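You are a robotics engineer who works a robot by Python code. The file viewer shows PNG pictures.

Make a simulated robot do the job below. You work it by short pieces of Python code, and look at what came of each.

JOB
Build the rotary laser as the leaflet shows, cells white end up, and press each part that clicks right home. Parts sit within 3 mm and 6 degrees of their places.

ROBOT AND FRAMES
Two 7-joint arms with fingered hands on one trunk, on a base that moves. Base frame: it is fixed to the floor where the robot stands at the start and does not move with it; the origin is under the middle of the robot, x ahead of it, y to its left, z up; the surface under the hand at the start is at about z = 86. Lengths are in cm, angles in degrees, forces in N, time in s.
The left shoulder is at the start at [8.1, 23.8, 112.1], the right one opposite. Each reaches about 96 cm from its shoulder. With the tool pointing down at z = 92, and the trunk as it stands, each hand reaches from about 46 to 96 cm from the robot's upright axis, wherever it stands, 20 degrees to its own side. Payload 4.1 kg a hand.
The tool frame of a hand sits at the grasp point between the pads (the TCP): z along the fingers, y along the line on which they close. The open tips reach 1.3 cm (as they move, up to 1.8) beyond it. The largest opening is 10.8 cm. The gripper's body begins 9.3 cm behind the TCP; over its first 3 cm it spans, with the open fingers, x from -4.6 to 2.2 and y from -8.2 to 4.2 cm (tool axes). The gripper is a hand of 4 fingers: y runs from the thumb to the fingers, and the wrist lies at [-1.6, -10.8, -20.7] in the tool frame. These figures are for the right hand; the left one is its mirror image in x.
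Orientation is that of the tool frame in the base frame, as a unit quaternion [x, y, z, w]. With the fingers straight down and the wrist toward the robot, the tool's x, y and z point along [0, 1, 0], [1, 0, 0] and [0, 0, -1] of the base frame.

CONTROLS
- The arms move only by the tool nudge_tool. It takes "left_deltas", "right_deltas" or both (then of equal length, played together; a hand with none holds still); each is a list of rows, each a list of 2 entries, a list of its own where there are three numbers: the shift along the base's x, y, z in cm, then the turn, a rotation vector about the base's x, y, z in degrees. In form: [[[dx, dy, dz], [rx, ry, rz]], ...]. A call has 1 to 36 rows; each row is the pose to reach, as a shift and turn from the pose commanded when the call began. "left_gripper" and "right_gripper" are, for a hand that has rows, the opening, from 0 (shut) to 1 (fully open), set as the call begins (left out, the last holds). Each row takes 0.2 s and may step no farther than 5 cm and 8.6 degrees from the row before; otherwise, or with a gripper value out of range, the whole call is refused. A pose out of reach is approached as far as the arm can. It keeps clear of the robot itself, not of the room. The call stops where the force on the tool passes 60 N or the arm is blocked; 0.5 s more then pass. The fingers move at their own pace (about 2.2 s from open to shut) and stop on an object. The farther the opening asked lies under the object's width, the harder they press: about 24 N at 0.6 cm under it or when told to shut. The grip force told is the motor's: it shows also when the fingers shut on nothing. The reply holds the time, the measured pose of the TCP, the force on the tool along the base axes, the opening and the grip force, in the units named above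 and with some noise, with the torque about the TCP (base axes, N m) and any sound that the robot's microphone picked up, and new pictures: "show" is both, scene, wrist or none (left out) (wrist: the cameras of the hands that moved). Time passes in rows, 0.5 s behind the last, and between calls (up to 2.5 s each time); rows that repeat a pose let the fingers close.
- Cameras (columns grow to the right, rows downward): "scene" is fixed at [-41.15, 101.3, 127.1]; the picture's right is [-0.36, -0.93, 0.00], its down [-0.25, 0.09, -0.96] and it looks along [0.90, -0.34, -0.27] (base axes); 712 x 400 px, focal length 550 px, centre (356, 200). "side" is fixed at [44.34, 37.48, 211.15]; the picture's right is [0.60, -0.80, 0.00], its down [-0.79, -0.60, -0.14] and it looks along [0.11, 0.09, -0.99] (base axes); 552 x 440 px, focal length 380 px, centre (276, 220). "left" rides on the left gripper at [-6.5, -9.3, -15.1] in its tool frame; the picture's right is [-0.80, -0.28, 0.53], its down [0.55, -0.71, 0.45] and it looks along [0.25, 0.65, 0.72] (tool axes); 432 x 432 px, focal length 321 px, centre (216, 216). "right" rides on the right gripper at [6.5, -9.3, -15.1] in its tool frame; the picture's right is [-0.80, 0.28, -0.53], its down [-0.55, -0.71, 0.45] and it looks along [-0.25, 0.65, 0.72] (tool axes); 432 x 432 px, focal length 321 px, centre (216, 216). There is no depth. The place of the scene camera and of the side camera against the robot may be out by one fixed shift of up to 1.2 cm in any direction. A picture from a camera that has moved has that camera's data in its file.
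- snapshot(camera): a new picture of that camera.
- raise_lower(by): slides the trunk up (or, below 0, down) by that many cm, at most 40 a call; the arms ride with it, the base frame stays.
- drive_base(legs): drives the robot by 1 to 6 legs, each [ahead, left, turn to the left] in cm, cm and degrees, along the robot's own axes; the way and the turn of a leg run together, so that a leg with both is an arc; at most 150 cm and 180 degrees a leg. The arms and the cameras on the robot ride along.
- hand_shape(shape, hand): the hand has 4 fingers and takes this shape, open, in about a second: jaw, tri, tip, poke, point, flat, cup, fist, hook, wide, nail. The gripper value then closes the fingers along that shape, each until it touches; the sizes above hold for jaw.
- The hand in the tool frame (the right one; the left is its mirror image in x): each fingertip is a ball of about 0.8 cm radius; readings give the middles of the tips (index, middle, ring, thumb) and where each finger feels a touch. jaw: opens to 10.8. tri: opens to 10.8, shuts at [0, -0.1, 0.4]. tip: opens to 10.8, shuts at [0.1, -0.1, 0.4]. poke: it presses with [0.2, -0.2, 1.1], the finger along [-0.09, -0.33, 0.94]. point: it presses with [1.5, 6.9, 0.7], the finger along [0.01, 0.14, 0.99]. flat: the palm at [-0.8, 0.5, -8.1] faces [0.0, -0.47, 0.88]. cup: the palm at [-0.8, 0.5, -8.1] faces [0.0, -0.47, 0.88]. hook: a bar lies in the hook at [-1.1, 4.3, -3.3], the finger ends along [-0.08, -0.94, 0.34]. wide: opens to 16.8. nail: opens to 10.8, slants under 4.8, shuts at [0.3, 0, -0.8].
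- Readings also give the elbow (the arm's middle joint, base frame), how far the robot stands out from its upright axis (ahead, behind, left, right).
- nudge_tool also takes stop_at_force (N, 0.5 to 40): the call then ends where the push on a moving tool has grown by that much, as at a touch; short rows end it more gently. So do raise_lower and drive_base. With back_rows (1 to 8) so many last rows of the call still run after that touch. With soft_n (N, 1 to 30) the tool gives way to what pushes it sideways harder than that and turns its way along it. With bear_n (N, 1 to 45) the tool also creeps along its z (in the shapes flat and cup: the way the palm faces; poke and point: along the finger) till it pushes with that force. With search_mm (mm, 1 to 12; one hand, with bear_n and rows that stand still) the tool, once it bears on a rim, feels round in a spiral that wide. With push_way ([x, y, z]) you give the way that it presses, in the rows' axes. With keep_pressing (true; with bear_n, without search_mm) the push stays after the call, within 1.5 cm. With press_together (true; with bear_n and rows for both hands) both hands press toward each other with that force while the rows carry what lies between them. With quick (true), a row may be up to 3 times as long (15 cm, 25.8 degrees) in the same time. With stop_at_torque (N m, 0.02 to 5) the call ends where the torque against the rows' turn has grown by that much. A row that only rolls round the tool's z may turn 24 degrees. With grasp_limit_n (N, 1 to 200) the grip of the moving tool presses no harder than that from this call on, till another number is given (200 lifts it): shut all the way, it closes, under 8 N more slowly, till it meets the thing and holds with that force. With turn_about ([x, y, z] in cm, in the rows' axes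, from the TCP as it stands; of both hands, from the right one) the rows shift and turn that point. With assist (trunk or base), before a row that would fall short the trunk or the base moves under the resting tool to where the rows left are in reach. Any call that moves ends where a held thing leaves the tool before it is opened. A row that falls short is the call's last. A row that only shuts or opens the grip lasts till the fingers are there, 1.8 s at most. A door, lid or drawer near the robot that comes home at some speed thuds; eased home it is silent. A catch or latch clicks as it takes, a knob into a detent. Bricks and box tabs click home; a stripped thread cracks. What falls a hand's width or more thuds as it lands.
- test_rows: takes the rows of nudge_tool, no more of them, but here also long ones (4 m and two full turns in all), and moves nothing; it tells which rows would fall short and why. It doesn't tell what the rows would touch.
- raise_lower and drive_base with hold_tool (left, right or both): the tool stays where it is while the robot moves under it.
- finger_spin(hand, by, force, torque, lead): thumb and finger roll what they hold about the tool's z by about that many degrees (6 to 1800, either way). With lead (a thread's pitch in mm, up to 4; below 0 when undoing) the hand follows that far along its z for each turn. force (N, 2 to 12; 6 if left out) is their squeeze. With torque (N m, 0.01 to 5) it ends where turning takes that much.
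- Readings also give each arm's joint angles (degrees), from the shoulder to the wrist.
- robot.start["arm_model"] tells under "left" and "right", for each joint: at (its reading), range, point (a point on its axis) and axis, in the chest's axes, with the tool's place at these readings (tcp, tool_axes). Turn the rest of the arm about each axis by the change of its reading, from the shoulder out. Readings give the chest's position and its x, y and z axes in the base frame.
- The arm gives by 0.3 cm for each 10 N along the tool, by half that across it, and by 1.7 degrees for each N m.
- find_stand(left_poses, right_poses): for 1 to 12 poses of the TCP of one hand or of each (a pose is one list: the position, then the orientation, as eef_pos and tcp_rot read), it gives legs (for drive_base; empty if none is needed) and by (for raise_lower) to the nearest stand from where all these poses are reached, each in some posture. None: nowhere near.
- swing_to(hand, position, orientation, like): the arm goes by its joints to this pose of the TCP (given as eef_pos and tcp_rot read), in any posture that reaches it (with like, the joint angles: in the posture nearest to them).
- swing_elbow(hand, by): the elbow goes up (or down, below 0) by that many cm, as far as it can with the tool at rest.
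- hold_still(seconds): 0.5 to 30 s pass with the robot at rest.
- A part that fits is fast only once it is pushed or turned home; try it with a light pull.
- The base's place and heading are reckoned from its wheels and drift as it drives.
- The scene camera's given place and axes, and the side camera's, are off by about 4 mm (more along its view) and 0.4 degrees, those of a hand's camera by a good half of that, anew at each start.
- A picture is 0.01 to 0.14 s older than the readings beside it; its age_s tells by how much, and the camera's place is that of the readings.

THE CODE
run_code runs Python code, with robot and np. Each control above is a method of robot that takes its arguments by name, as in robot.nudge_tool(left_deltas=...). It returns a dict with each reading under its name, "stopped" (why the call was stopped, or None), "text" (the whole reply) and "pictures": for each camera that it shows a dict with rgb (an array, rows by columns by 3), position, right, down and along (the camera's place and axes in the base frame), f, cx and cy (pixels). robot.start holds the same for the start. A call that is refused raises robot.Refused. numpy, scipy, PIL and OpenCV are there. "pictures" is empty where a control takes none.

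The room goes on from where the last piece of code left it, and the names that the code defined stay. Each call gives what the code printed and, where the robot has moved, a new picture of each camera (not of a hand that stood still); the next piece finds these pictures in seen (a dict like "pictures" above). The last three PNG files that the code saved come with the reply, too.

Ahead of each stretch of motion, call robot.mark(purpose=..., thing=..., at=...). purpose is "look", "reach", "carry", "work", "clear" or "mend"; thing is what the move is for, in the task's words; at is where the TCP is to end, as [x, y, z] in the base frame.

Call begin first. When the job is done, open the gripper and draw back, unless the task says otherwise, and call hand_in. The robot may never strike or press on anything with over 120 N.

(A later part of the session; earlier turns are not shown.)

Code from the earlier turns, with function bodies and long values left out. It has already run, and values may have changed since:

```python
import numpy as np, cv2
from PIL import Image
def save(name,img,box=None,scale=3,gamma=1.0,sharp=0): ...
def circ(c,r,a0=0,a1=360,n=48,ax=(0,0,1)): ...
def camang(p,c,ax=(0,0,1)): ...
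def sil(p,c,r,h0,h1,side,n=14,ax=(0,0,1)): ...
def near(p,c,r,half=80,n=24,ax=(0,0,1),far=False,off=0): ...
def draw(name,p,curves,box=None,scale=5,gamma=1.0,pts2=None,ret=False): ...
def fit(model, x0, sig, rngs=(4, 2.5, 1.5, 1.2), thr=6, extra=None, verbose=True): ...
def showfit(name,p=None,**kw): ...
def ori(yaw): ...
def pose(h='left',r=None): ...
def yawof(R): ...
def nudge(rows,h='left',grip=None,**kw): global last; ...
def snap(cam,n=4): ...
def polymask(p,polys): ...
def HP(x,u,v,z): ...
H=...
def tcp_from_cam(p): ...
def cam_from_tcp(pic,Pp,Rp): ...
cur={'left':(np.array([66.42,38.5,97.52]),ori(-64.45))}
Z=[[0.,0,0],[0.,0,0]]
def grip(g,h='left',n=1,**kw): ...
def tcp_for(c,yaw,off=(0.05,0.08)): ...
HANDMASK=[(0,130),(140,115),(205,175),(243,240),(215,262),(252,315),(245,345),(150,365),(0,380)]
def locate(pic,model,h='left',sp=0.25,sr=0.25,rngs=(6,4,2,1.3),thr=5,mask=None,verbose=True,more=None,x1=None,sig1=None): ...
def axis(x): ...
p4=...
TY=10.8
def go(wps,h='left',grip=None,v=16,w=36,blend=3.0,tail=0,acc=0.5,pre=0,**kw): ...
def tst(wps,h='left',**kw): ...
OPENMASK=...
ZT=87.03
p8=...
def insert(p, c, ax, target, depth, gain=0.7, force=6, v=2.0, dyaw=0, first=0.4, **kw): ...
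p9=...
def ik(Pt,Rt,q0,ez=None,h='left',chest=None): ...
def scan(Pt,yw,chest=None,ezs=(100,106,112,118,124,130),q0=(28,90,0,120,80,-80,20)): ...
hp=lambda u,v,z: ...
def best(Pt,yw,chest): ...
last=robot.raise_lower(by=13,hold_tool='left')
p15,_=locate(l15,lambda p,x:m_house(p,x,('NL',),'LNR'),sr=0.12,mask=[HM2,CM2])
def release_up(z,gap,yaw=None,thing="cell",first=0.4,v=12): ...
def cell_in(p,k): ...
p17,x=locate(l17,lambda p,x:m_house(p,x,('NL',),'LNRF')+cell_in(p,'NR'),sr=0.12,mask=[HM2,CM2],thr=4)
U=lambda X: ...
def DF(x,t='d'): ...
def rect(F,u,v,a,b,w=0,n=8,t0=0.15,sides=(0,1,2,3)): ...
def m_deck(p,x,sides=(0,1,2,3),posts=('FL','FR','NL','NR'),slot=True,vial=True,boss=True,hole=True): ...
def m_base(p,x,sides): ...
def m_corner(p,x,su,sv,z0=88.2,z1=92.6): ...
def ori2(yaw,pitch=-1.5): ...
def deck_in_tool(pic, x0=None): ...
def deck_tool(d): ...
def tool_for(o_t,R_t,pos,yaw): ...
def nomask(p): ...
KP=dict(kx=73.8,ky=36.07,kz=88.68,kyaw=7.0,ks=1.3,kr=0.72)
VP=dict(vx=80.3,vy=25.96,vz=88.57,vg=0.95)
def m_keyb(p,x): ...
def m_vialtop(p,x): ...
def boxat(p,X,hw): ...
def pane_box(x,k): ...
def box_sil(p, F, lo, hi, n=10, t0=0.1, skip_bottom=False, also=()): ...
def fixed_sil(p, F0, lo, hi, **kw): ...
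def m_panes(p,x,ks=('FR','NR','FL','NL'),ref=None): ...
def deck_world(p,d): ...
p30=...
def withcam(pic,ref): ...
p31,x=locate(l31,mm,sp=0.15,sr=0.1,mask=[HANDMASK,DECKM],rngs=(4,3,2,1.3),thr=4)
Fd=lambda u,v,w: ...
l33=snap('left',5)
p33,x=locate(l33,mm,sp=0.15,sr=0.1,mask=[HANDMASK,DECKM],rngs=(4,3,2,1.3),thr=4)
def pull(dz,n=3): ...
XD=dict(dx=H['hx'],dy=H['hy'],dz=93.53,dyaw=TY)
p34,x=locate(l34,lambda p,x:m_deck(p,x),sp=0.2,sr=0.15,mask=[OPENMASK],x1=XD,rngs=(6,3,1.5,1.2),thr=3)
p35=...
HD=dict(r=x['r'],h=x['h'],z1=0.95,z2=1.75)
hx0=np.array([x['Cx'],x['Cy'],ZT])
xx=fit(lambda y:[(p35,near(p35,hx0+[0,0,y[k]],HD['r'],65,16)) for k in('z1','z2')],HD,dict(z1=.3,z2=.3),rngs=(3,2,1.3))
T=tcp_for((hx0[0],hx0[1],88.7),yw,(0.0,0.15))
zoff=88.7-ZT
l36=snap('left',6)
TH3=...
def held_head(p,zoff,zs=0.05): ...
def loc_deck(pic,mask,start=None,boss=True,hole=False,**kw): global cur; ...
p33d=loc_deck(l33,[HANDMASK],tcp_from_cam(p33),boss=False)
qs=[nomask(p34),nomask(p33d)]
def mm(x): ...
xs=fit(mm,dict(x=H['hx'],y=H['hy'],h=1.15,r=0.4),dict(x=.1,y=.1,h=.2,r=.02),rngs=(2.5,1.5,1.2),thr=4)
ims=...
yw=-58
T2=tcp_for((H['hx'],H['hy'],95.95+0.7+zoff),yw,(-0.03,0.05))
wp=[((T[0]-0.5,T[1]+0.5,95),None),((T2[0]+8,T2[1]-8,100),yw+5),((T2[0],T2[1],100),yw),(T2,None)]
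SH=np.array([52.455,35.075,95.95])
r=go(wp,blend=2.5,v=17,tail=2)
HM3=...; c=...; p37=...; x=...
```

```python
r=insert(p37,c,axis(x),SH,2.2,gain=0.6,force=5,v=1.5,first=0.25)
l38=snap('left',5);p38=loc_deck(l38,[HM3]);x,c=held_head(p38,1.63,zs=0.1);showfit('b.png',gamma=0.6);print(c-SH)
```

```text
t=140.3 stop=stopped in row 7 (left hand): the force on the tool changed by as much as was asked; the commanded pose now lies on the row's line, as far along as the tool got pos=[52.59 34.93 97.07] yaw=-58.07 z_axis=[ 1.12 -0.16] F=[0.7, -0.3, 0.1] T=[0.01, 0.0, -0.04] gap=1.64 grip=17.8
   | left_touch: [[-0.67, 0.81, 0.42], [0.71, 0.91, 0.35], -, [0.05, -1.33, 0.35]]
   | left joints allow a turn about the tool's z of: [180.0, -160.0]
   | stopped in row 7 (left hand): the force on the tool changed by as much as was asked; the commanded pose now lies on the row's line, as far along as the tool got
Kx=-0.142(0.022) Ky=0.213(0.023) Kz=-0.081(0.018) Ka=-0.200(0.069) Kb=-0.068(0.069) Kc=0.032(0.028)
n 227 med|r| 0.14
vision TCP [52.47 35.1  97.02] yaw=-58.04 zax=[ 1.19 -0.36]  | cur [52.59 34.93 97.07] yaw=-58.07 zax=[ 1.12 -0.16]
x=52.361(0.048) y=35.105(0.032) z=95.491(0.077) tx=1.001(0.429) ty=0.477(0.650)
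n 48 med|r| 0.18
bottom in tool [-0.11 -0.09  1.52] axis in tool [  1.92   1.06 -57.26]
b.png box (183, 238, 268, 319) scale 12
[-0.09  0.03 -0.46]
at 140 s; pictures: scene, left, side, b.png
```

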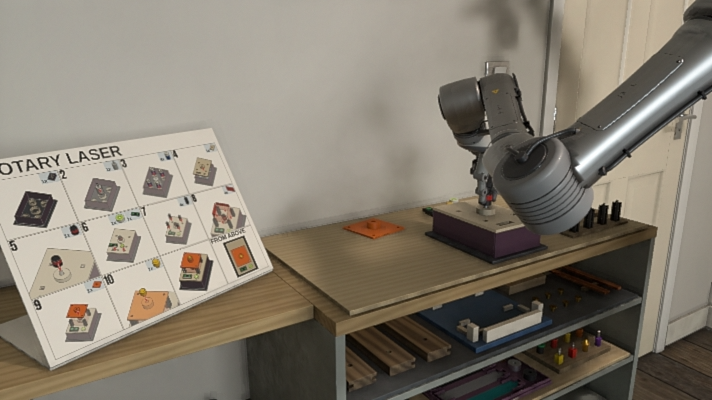

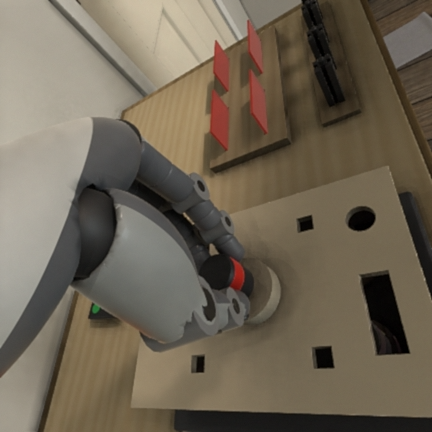

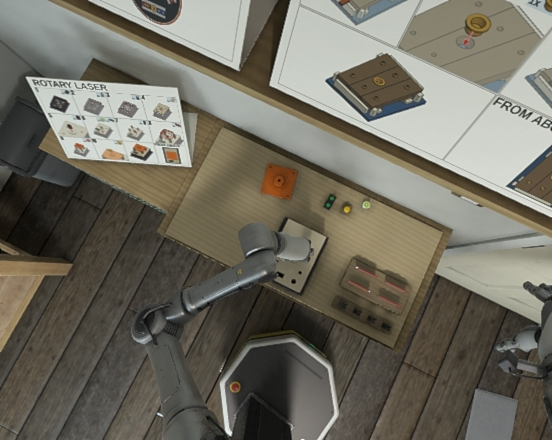

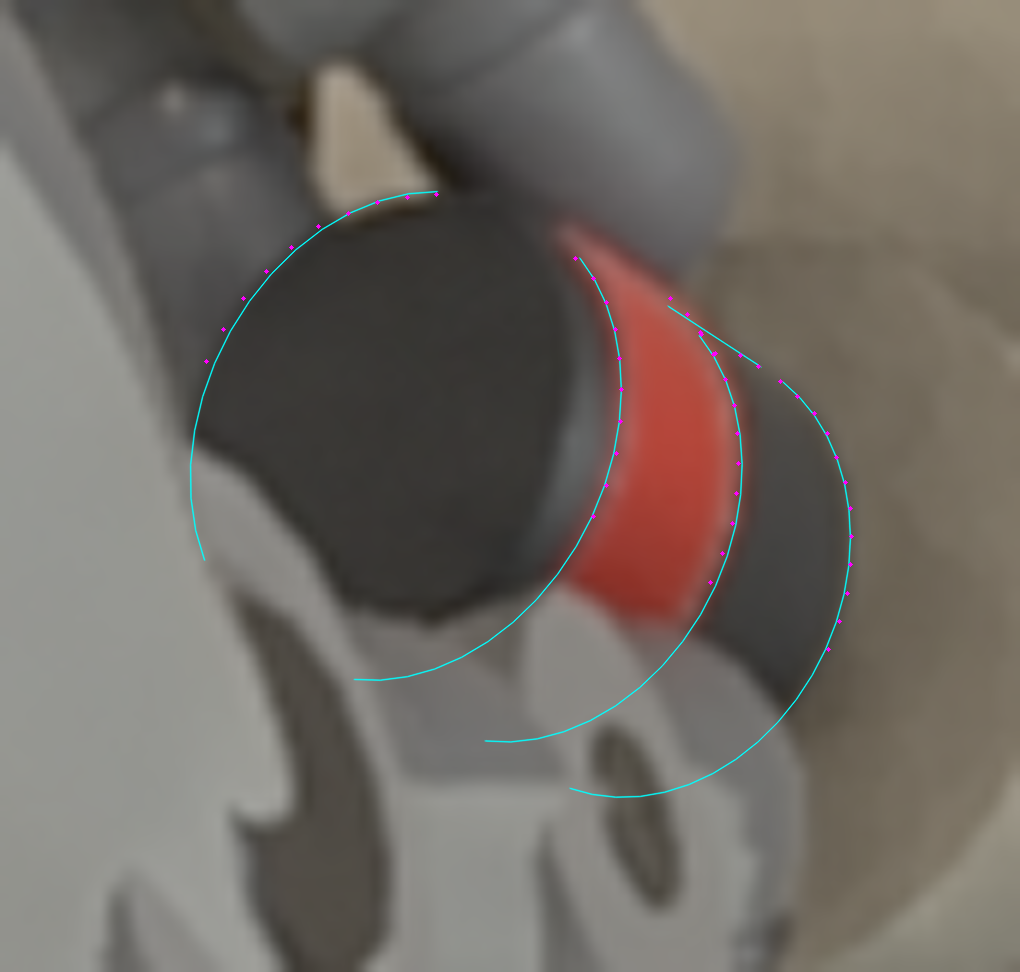

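```python
cur['left']=(tcp_from_cam(p38)[0],cur['left'][1])
robot.mark(purpose="work",thing="head",at=[52.47,35.1,96.6])
r=nudge([Z]*8,bear_n=16)
cur['left']=(cur['left'][0]+[0,0,pose()[0][2]-97.07],pose()[1])
l39=snap('left',5);p39=loc_deck(l39,[HM3]);x,c=held_head(p39,1.6,zs=0.1);showfit('b.png',gamma=0.6);print(c-SH)
sc10=snap('scene',5);save('a.png',sc10['rgb'],(460,180,520,225),18,gamma=0.8)
```

```text
t=142.4 stop=None pos=[52.52 34.96 96.24] yaw=-57.85 z_axis=[ 1.45 -0.06] F=[-1.9, 0.9, 15.4] T=[0.0, 0.01, 0.03] gap=1.79 grip=17.8
   | left_mean force: [-1.25, 0.51, 10.47]
   | left_touch: [[-0.66, 0.86, 0.36], [0.69, 0.75, 0.23], -, [0.12, -1.3, 0.25]]
   | left joints allow a turn about the tool's z of: [180.0, -160.0]
   | heard: snap
Kx=0.004(0.021) Ky=0.023(0.021) Kz=0.005(0.017) Ka=-0.189(0.065) Kb=-0.111(0.069) Kc=-0.169(0.026)
n 219 med|r| 0.14
vision TCP [52.49 35.04 96.23] yaw=-58.02 zax=[ 1.56 -0.25]  | cur [52.47 35.1  96.19] yaw=-57.85 zax=[ 1.45 -0.06]
x=52.481(0.054) y=34.983(0.039) z=94.712(0.085) tx=0.915(0.494) ty=1.696(0.783)
n 44 med|r| 0.18
bottom in tool [-0.07  0.02  1.52] axis in tool [  2.86   0.09 -57.23]
b.png box (182, 238, 267, 318) scale 12
[ 0.03 -0.09 -1.24]
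at 142 s; pictures: scene, left, side, b.png, a.png
```

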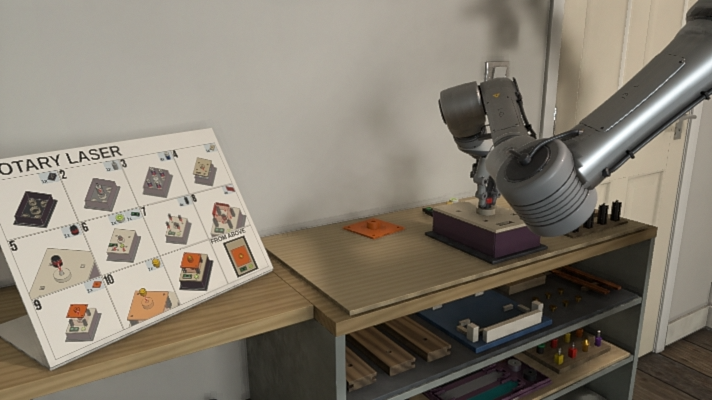

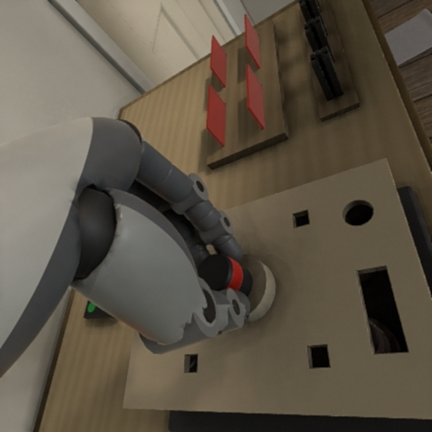

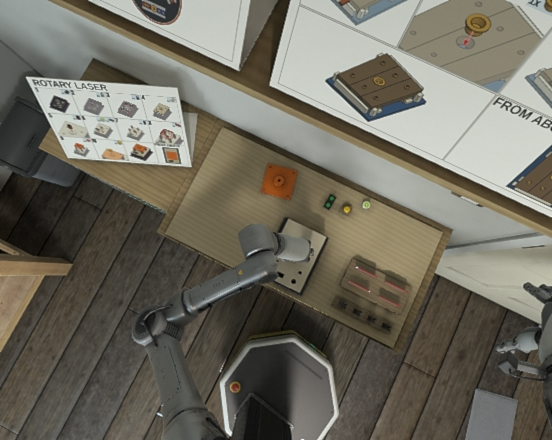

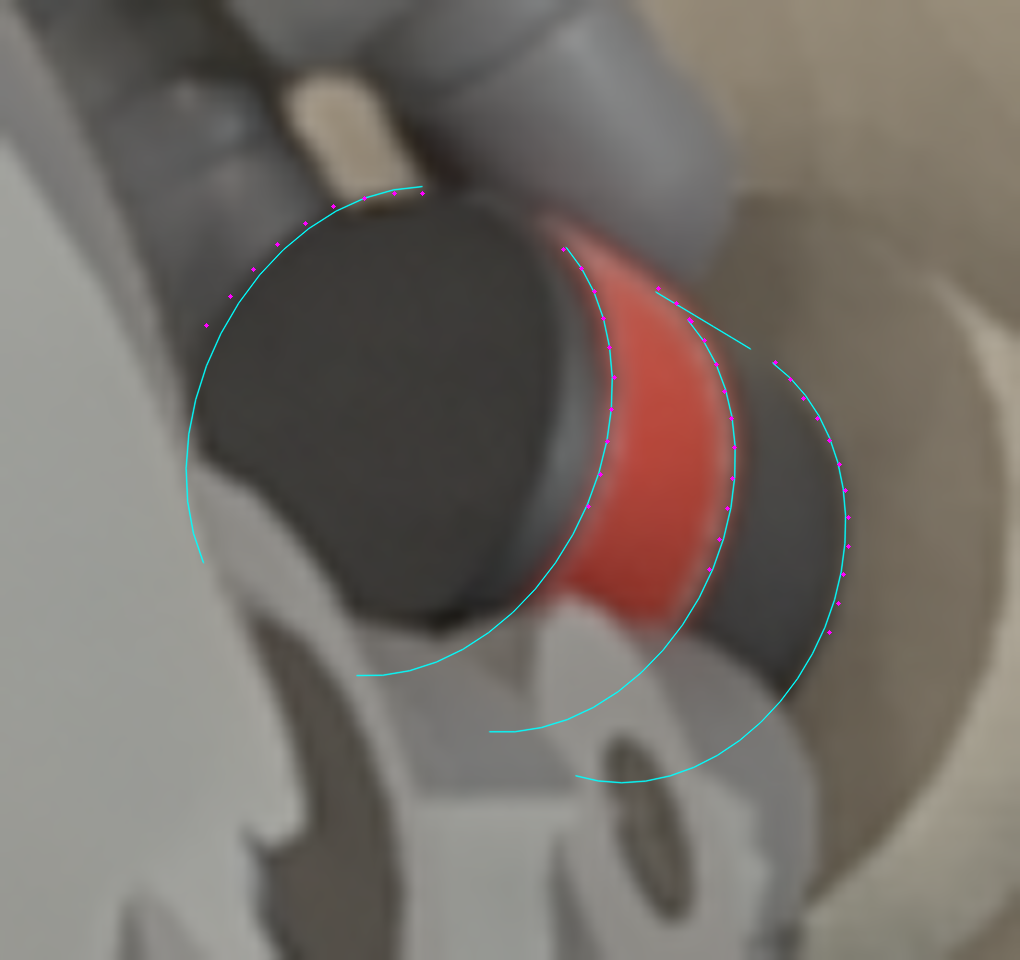

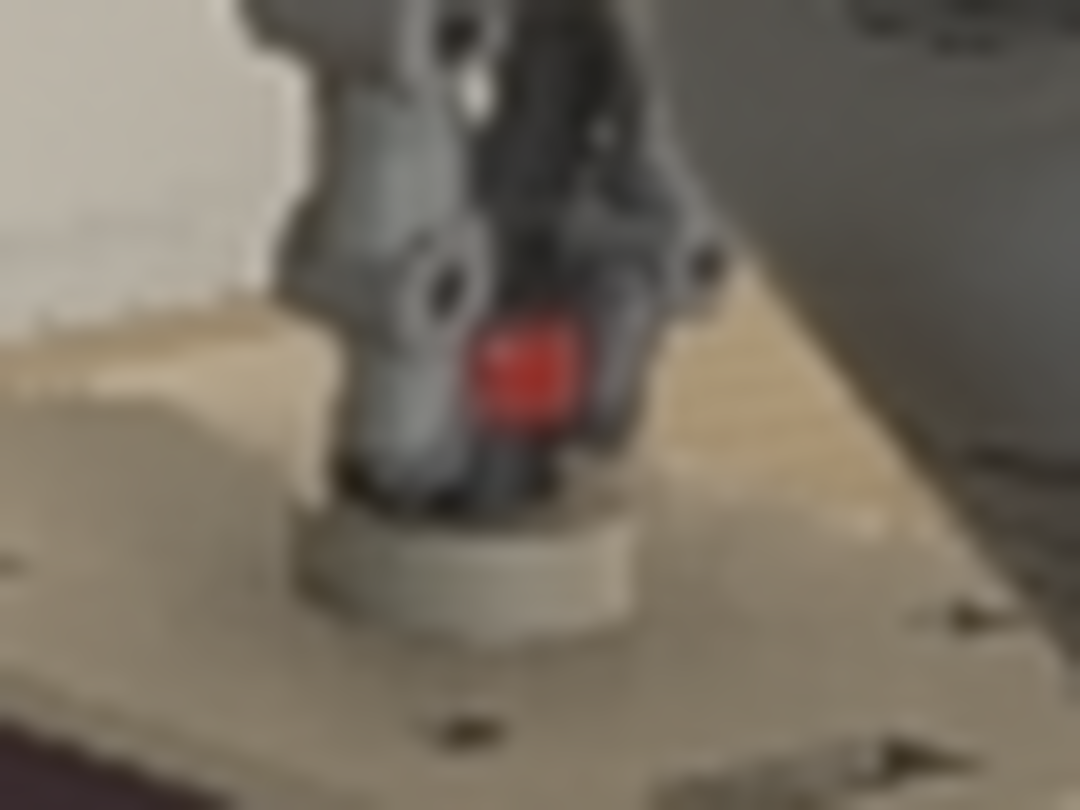

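```python
cur['left']=(tcp_from_cam(p39)[0]-[0,0,0.65],cur['left'][1])
r=pull(0.95)
l40=snap('left',4);keep=cur['left'];p40=loc_deck(l40,[HM3]);x,c=held_head(p40,1.6,zs=0.1);print(c-SH)
```

```text
t=143.9 stop=None pos=[52.62 35.04 96.46] yaw=-58.07 z_axis=[ 1.12 -0.16] F=[-0.4, 0.3, -2.2] T=[0.01, 0.0, 0.01] gap=1.79 grip=18.4
   | left_mean force: [-0.25, -0.23, -1.85]
   | left_touch: [[-0.55, 0.91, 0.46], [0.68, 0.94, 0.41], -, [0.12, -1.17, 0.28]]
   | left joints allow a turn about the tool's z of: [180.0, -160.0]
Kx=0.018(0.021) Ky=0.162(0.021) Kz=-0.062(0.017) Ka=-0.280(0.067) Kb=0.101(0.068) Kc=-0.143(0.026)
n 221 med|r| 0.13
vision TCP [52.47 35.11 96.47] yaw=-57.99 zax=[ 1.35 -0.34]  | cur [52.49 35.04 96.53] yaw=-57.85 zax=[ 1.45 -0.06]
x=52.355(0.047) y=35.070(0.035) z=94.979(0.070) tx=1.337(0.435) ty=0.713(0.722)
n 46 med|r| 0.19
bottom in tool [-0.14 -0.05  1.49] axis in tool [  2.47   1.11 -57.24]
[-0.1  -0.   -0.97]
at 144 s; pictures: scene, side
```

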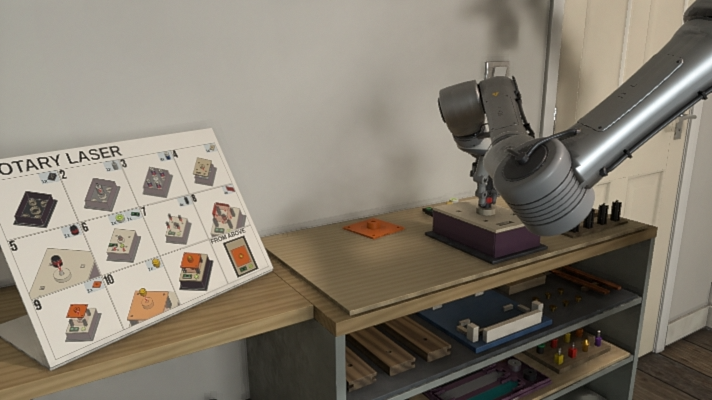

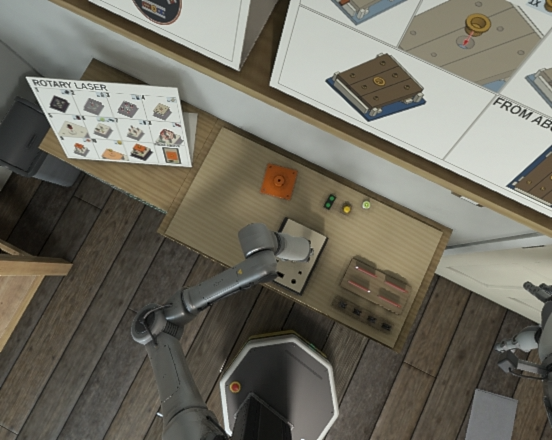

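```python
cur['left']=(np.array([52.48,35.1,96.55]),cur['left'][1])
release_up(100.3,3.8,yaw=-55,thing="head",first=-0.1)
l41=snap('left',5);p41=loc_deck(l41,[OPENMASK],boss=False)
cur['left']=(tcp_from_cam(p41)[0],ori(yawof(tcp_from_cam(p41)[1])))
def crop(p,X,hw,sc,g=0.8):
    return draw('',p,[],boxat(p,X,hw),sc,gamma=g,ret=True)
V=[VP['vx'],VP['vy'],88.0];K=[KP['kx'],KP['ky'],88.0]
Image.fromarray(np.vstack([np.hstack([crop(p,V,18,10) for p in(p30,p8,p9,p15)]),np.hstack([crop(p,K,30,6,0.55) for p in(p30,p31,p4,p17)])])).save('a.png')
```

```text
t=146.8 stop=None pos=[ 52.63  35.01 100.14] yaw=-55.34 z_axis=[-0.1   0.33] F=[0.7, -0.4, 0.3] T=[-0.01, 0.04, -0.01] gap=3.99 grip=0.0
   | left joints allow a turn about the tool's z of: [180.0, -150.0]
Kx=0.028(0.028) Ky=0.102(0.031) Kz=-0.060(0.020) Ka=-0.017(0.078) Kb=-0.022(0.075) Kc=-0.302(0.029)
n 216 med|r| 0.13
vision TCP [ 52.49  35.14 100.25] yaw=-55.30 zax=[ 0.02 -0.02]  | cur [ 52.48  35.1  100.3 ] yaw=-55.00 zax=[0. 0.]
at 147 s; pictures: scene, left, side, a.png
```

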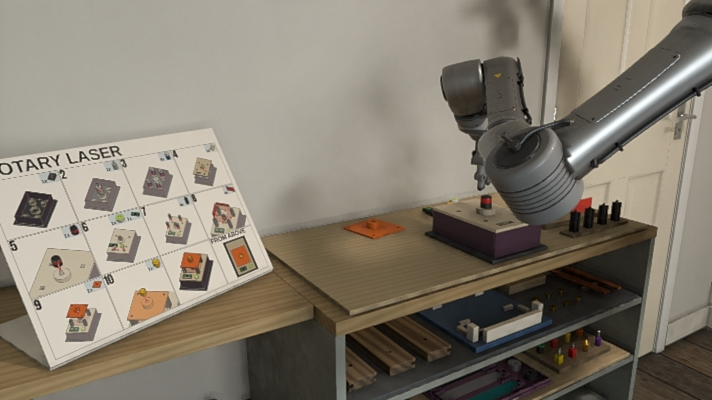

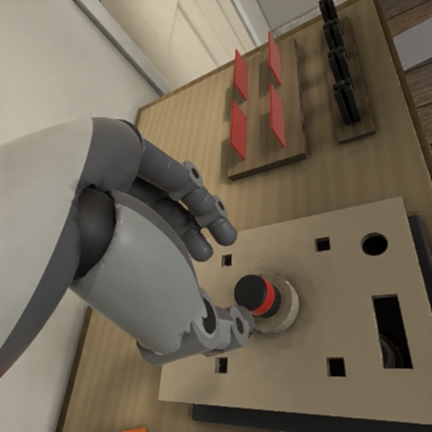

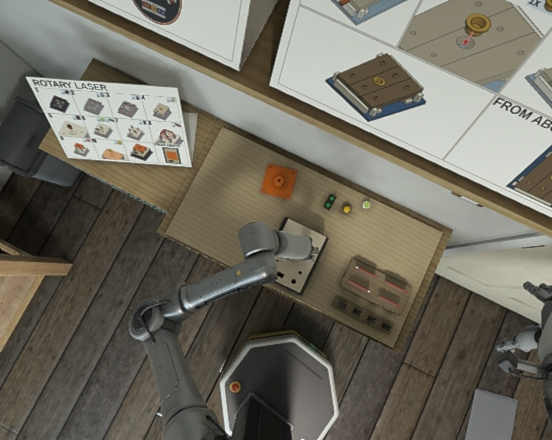

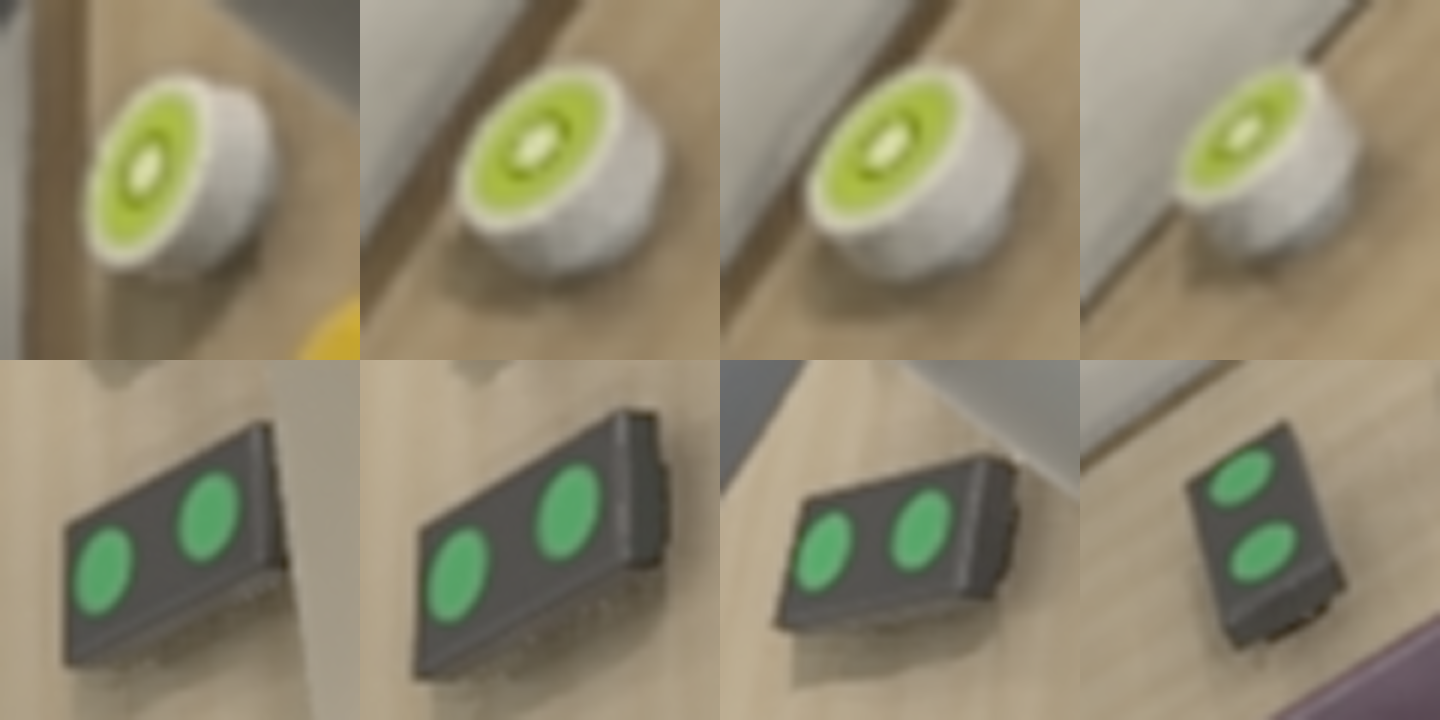

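```python
yw=TY+4;T=tcp_for((VP['vx'],VP['vy'],88.55),yw,(0.0,0.12))
wp=[((T[0]-6,T[1]+1.5,97.5),yw-8),((T[0]-0.6,T[1],94),yw),((T[0],T[1],91.3),yw)]
tst(wp+[(T,None)])
robot.mark(purpose="reach",thing="vial",at=list(map(float,T)))
r=go(wp,grip=3.6,blend=3,v=17,w=40,tail=2,acc=0.6);print(r['left_elbow'],r['left_joint angles'])
l42=snap('left',6);save('a.png',l42['rgb'],(180,200,330,350),7,gamma=0.8)
```

```text
14 every row is in reach
t=150.2 stop=None pos=[80.22 25.66 91.22] yaw=14.86 z_axis=[-0.21 -0.27] F=[-2.5, 0.5, 0.9] T=[0.03, -0.15, 0.05] gap=3.45 grip=0.0
   | left_mean force: [-2.44, -0.31, 1.11]
   | left_touch: [-, [0.9, 6.24, -3.59], -, -]
   | left joints allow a turn about the tool's z of: [70.0, -60.0]
[35.62, 30.17, 109.12] [41.0, 16.6, -21.8, 63.5, 6.8, -66.6, 41.5]
at 150 s; pictures: scene, left, side, a.png
```

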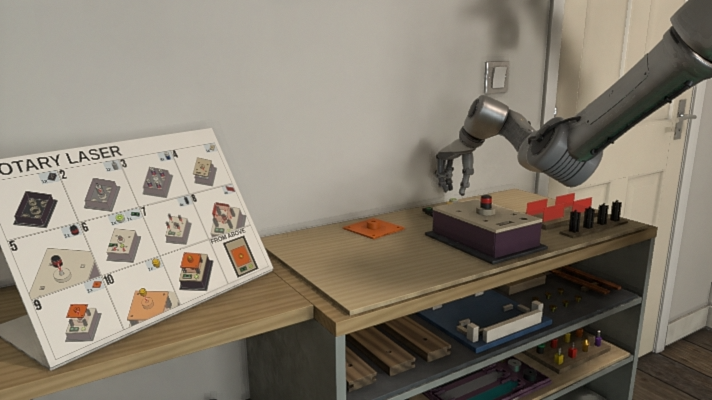

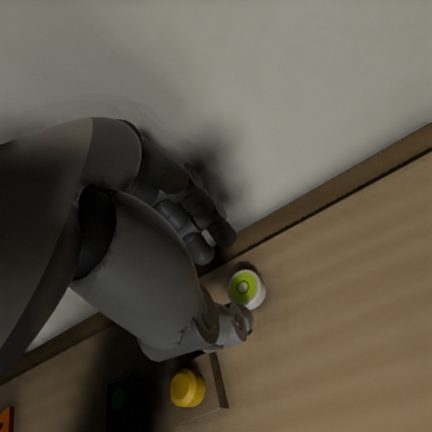

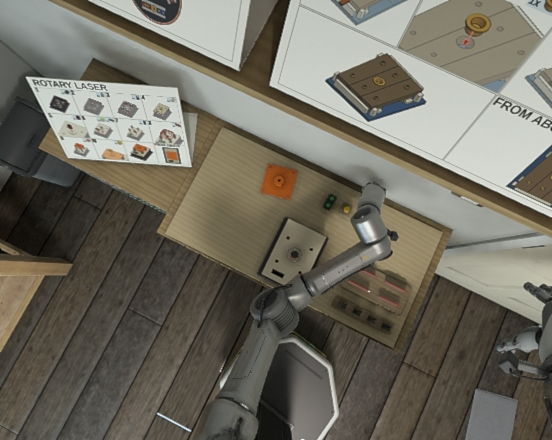

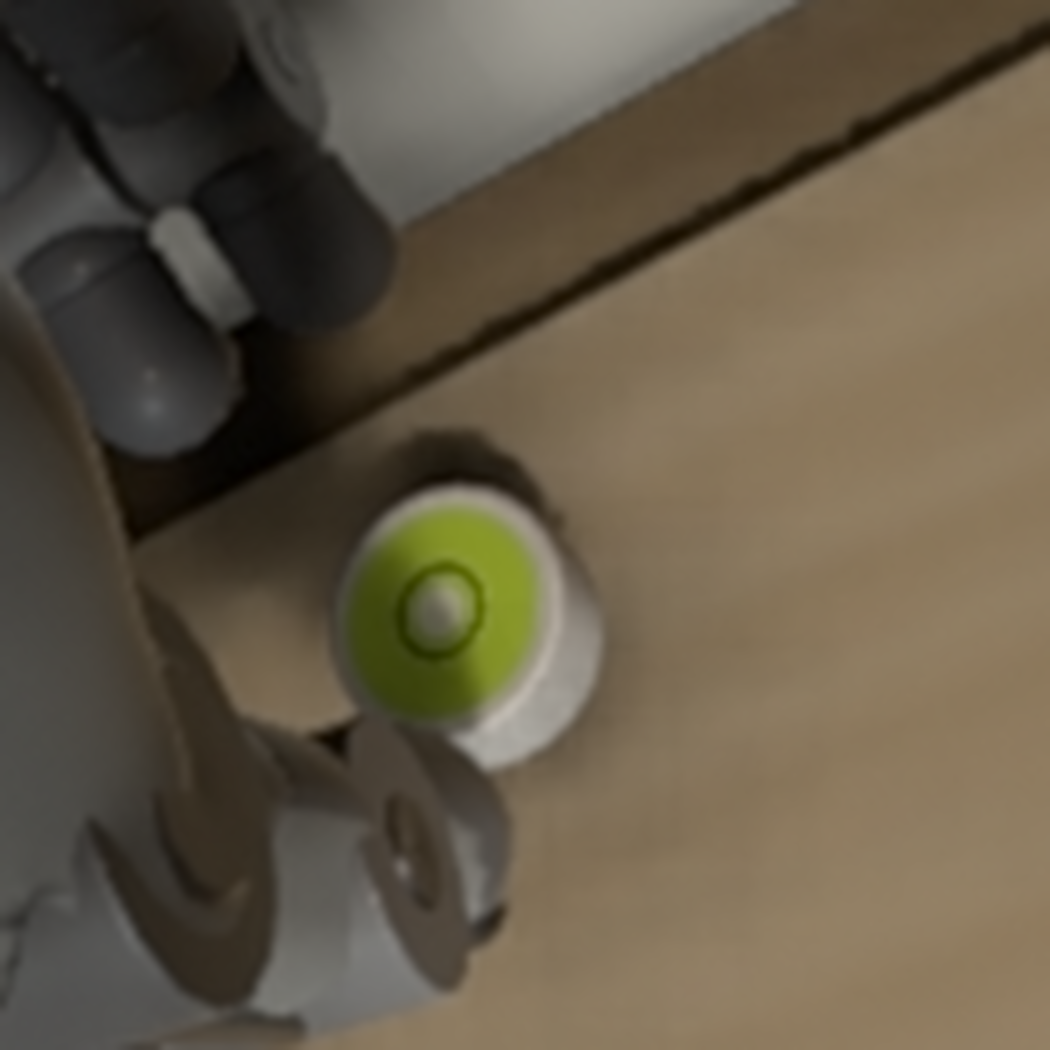

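```python
def m_vial(p,c,x,ax=(0,0,1),thumbside=True):
    # c: middle of the cap's top
    ax=np.asarray(ax,float)
    return [(p,circ(c,x['vg'],n=32,ax=ax)),(p,near(p,c,x['vR'],80,20,ax,far=True)),(p,near(p,c-ax*x['vh'],x['vR'],75,20,ax)),(p,circ(c,x['vk'],n=20,ax=ax))]
VD=dict(vg=0.97,vR=1.15,vh=0.95,vk=0.42)
def mm(p,x): return m_vial(p,np.array([x['vx'],x['vy'],x['vz']]),x)[:3]
OM2=[(0,130),(140,115),(200,165),(238,240),(200,265),(200,288),(215,303),(238,300),(256,315),(250,350),(140,365),(0,380)]
p42,x=locate(l42,mm,sp=0.1,sr=0.1,mask=[OM2],x1={**VP,**VD,'vz':88.6},sig1=dict(vx=.3,vy=.3,vz=.03,vg=.1,vR=.1,vh=.2),rngs=(4,2,1.3))
showfit('a.png',gamma=0.7);print(last['left_fingertips'])
```

```text
Kx=-0.007(0.095) Ky=0.000(0.095) Kz=-0.018(0.098) Ka=-0.005(0.099) Kb=0.006(0.099) Kc=0.001(0.100) vx=80.421(0.109) vy=25.991(0.110) vz=88.602(0.030) vg=1.180(0.010) vR=1.180(0.012) vh=0.825(0.039)
n 58 med|r| 0.1
vision TCP [80.23 25.96 91.28] yaw=14.80 zax=[-0.01 -0.01]  | cur [80.24 25.96 91.3 ] yaw=14.80 zax=[0. 0.]
a.png box (212, 254, 281, 324) scale 12
[[-0.93, 2.52, 0.38], [0.91, 2.45, 0.39], [2.7, -0.8, -5.95], [0.15, -2.61, 0.32]]
at 150 s; pictures: a.png
```

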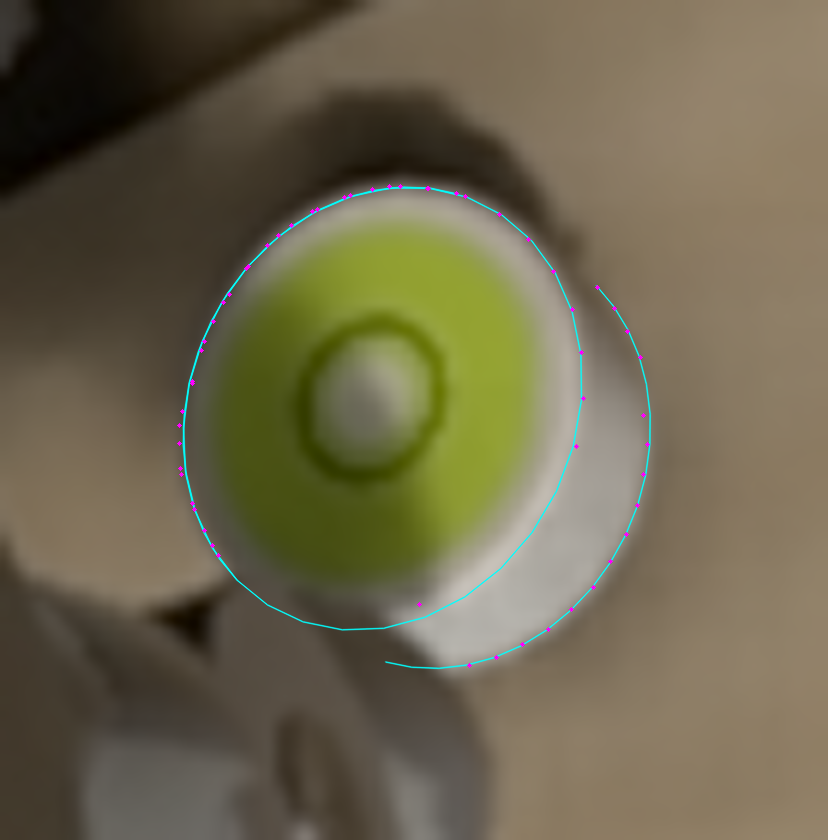

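```python
VD.update(vR=1.18,vh=0.85,vg=0.97)
T=tcp_for((80.37,25.98,88.57),yw,(0.0,0.14))
Pc=cur['left'][0]
r=go([((Pc[0]-0.25,Pc[1]-0.04,90.6),ori2(yw,-2.0)),(T,None)],grip=3.0,v=3,blend=0.4,pre=1);print(r['left_fingertips'])
l43=snap('left',5)
def see_vial(pic,c0,mask,zs=0.05,tilt=0.01,p=None):
    q=dict(p or cam_from_tcp(pic,*cur['left']));polymask(q,[mask])
    def m(x):
        c=np.array([x['x'],x['y'],x['z']]);ms=m_vial(q,c,VD,axis(x));return ms[:3]
    x=fit(m,dict(x=c0[0],y=c0[1],z=c0[2],tx=0,ty=0),dict(x=.4,y=.4,z=zs,tx=tilt,ty=tilt),rngs=(2.2,1.6,1.2),thr=4)
    c=np.array([x['x'],x['y'],x['z']]);Pp,Rp=tcp_from_cam(q);print('top in tool',Rp.inv().apply(c-Pp));return x,c
OM3=[(0,130),(140,115),(200,165),(238,245),(198,262),(198,280),(213,298),(236,295),(255,310),(250,345),(140,365),(0,380)]
x,c=see_vial(l43,(80.37,25.98,88.6),OM3,zs=0.15);showfit('a.png',gamma=0.7)
```

```text
t=153.0 stop=None pos=[80.37 25.91 88.44] yaw=14.80 z_axis=[1.61 0.21] F=[-0.3, -0.2, 0.8] T=[-0.06, -0.03, -0.02] gap=2.96 grip=0.0
   | left joints allow a turn about the tool's z of: [70.0, -60.0]
[[-0.94, 2.32, 0.48], [0.85, 2.3, 0.34], [2.69, -0.72, -6.0], [0.12, -2.32, 0.31]]
x=80.337(0.026) y=25.802(0.027) z=88.696(0.045) tx=-0.000(0.010) ty=0.000(0.010)
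n 64 med|r| 0.16
top in tool [-0.16  0.07 -0.12]
a.png box (190, 239, 263, 314) scale 12
at 153 s; pictures: scene, left, side, a.png
```

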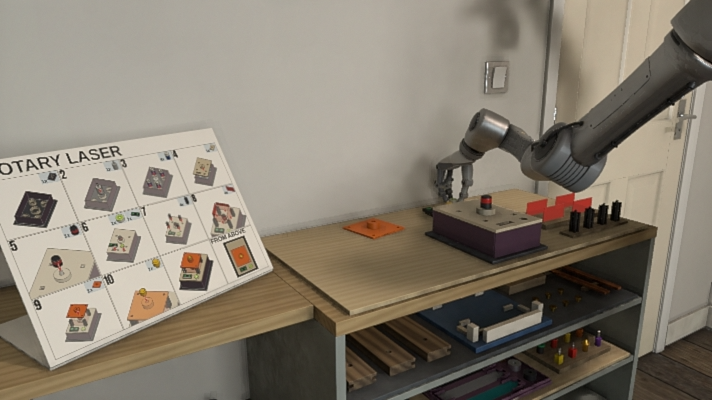

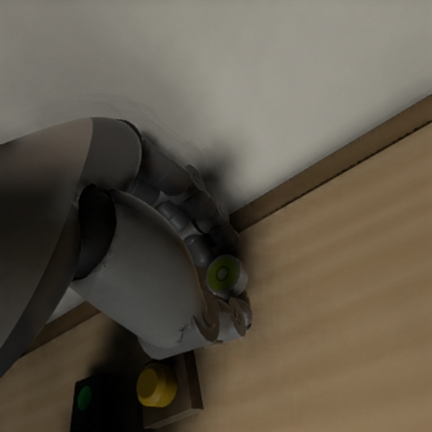

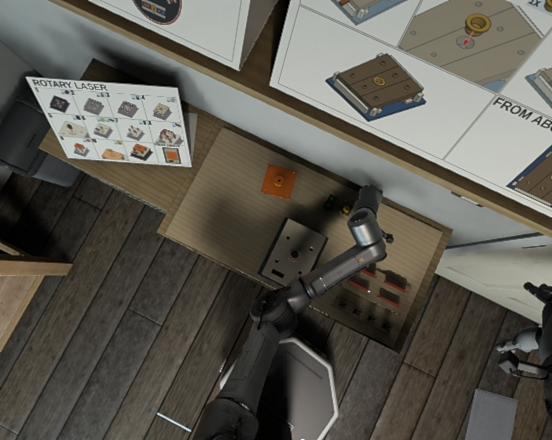

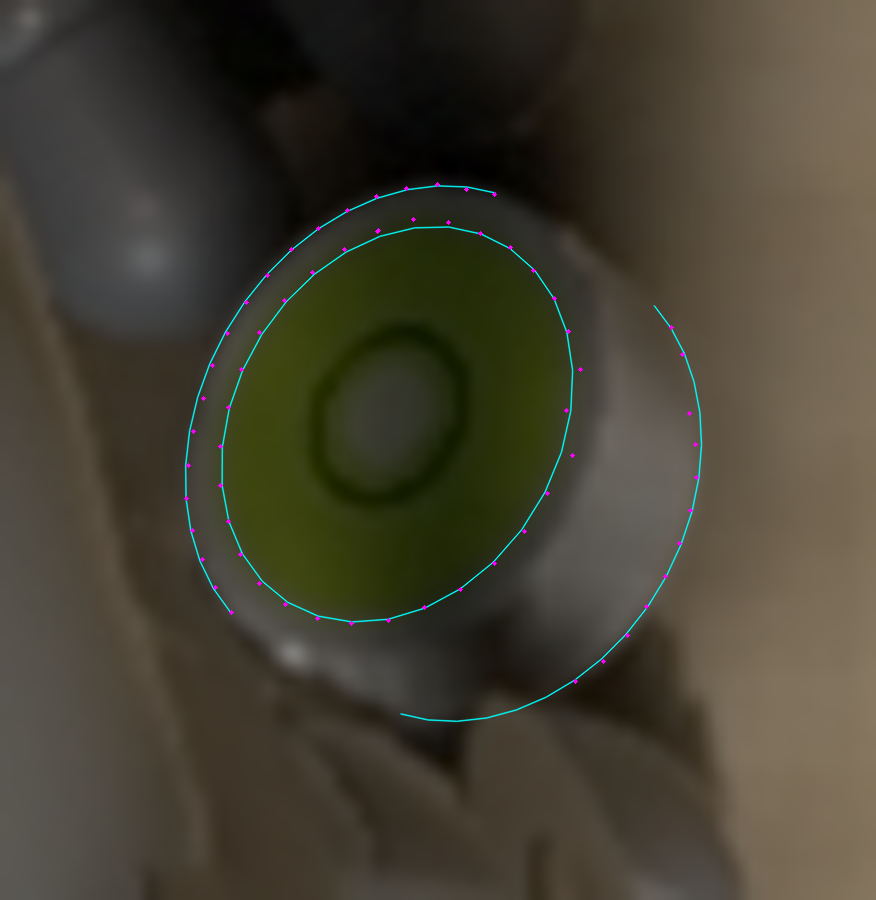

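```python
sh=cur['left'][1].apply([-0.13,-0.02,0]);sh[2]=0
r=nudge([[[float(t) for t in sh],[0.,0,0]]]*9,grip=0,grasp_limit_n=7);print(r['left_fingertips']);cur['left']=(cur['left'][0]+sh,cur['left'][1])
l44=snap('left',6)
TH4=[(0,130),(140,115),(200,165),(238,243),(198,258),(200,272),(213,289),(232,286),(252,296),(250,345),(140,365),(0,380)]
x,c=see_vial(l44,(80.35,25.85,88.65),TH4,zs=0.1,tilt=2);showfit('a.png',gamma=0.6)
```

```text
t=155.3 stop=None pos=[80.26 25.76 88.45] yaw=14.80 z_axis=[1.61 0.21] F=[-0.2, 0.7, -0.2] T=[-0.02, -0.01, -0.01] gap=1.7 grip=6.9
   | left_mean force: [-0.01, 0.01, 0.11]
   | left_touch: [[-0.61, 0.97, 0.41], [0.57, 1.04, 0.45], -, [-0.01, -1.18, 0.36]]
   | left joints allow a turn about the tool's z of: [70.0, -60.0]
[[-1.0, 1.48, 0.45], [0.9, 1.59, 0.39], [2.75, -0.48, -7.08], [0.0, -1.82, 0.25]]
x=80.273(0.047) y=25.765(0.041) z=88.682(0.077) tx=0.123(1.443) ty=-1.900(1.026)
n 33 med|r| 0.24
top in tool [-0.05  0.01 -0.11]
a.png box (188, 241, 262, 316) scale 12
at 155 s; pictures: scene, left, side, a.png
```

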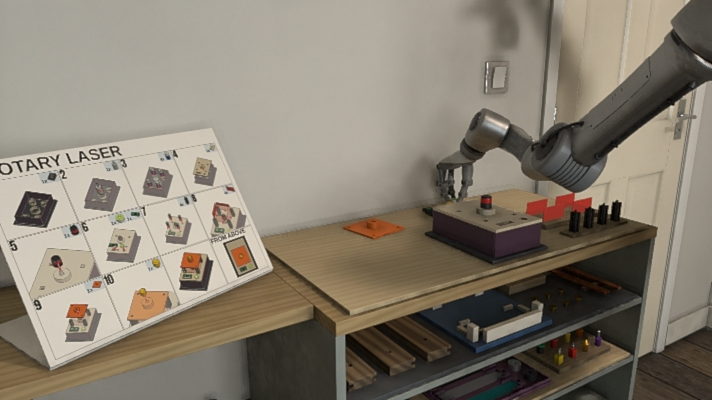

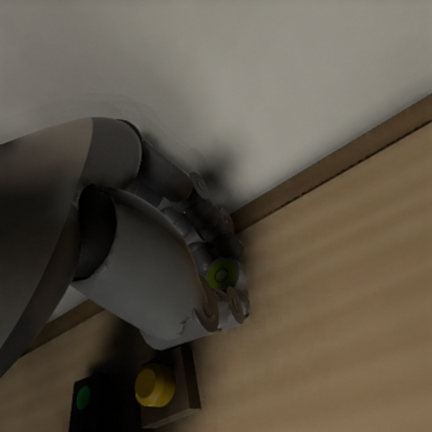

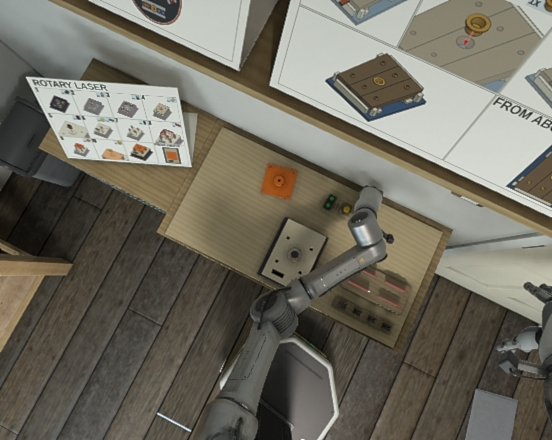

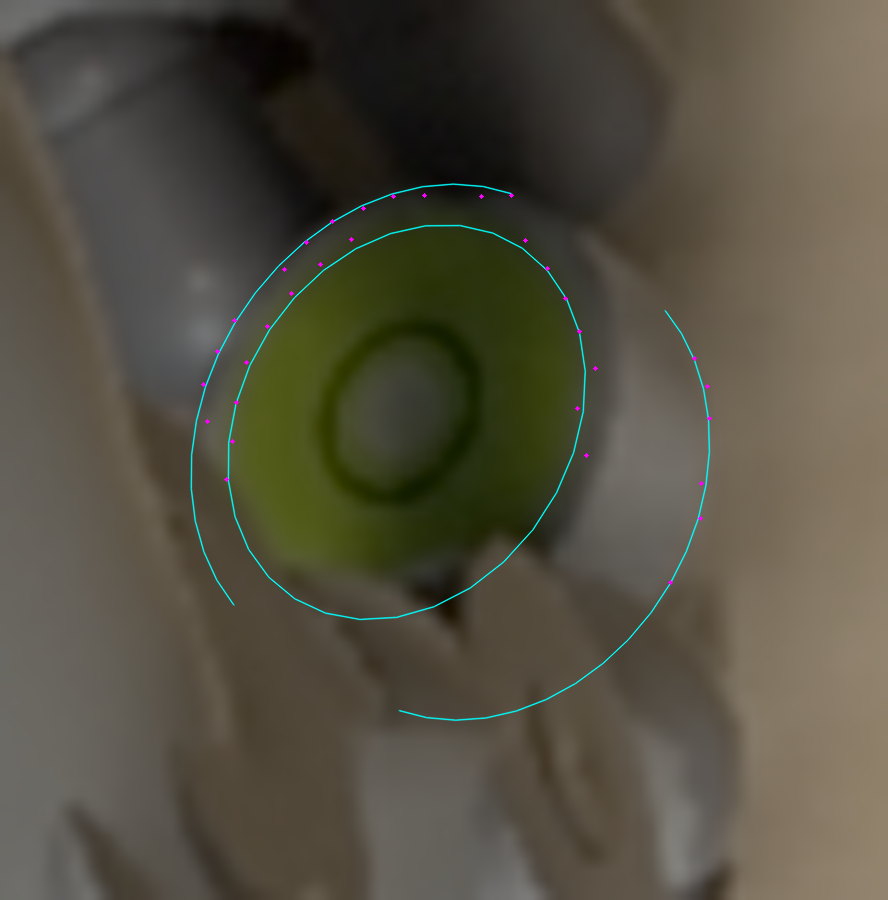

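```python
DP=lambda u,v,z=93.53:HP(H,u,v,z)
VH=DP(-7.3,-3.4);yw=TY-50
Rt=ori2(yw,-1.2);T2=VH+[0,0,0.9]-Rt.apply([-0.03,0.0,1.5])
Pc=cur['left'][0]
wp=[((Pc[0]-0.6,Pc[1]-0.1,92.5),None),((Pc[0]-9,Pc[1]+0.5,98.5),ori2(TY-10,-1.5)),((T2[0]+2,T2[1]-0.5,99.2),Rt),(T2,Rt)]
tst(wp+[(T2-[0,0,1.5],None)],blend=2.5)
robot.mark(purpose="carry",thing="vial",at=[float(T2[0]),float(T2[1]),94.9])
r=go(wp,blend=2.5,v=15,w=30,tail=2,acc=0.6);print(r['left_elbow'],r['left_joint angles'],r['left_fingertips'])
if not r['stopped']:
    l45=snap('left',6)
    p45=loc_deck(l45,[HM3],boss=False);showfit('a.png',box=(100,100,432,432),scale=3)
    Pp,Rp=tcp_from_cam(p45)
    x,c=see_vial(l45,Pp+Rp.apply([-0.03,0.03,-0.07]),TH4,zs=0.05,tilt=3,p=p45);showfit('b.png',gamma=0.7)
```

```text
13 every row is in reach
t=160.3 stop=None pos=[46.11 30.21 95.87] yaw=-39.17 z_axis=[ 0.39 -0.83] F=[0.5, -0.1, -0.9] T=[-0.02, 0.02, -0.02] gap=1.79 grip=6.7
   | left_mean force: [0.19, -0.3, 0.11]
   | left_touch: [[-0.65, 1.04, 0.44], [0.66, 1.23, 0.37], -, [-0.05, -1.17, 0.33]]
   | left joints allow a turn about the tool's z of: [220.0, -120.0]
[7.26, 50.12, 106.63] [-4.1, 43.8, -9.3, 134.0, 48.3, -73.9, -2.6] [[-1.06, 1.53, 0.5], [0.9, 1.59, 0.39], [2.73, -0.48, -7.09], [0.05, -1.75, 0.22]]
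Kx=0.247(0.033) Ky=0.057(0.031) Kz=0.079(0.033) Ka=0.007(0.097) Kb=-0.053(0.109) Kc=-0.099(0.050)
n 90 med|r| 0.12
vision TCP [46.15 30.42 96.02] yaw=-39.30 zax=[ 0.98 -0.75]  | cur [45.89 30.38 95.93] yaw=-39.20 zax=[ 0.93 -0.76]
a.png box (100, 100, 432, 432) scale 3
x=46.139(0.034) y=30.332(0.015) z=96.107(0.046) tx=-4.465(1.108) ty=-0.217(1.486)
n 39 med|r| 0.18
top in tool [-0.07  0.05 -0.09]
b.png box (188, 240, 262, 314) scale 12
at 160 s; pictures: scene, left, side, a.png, b.png
```

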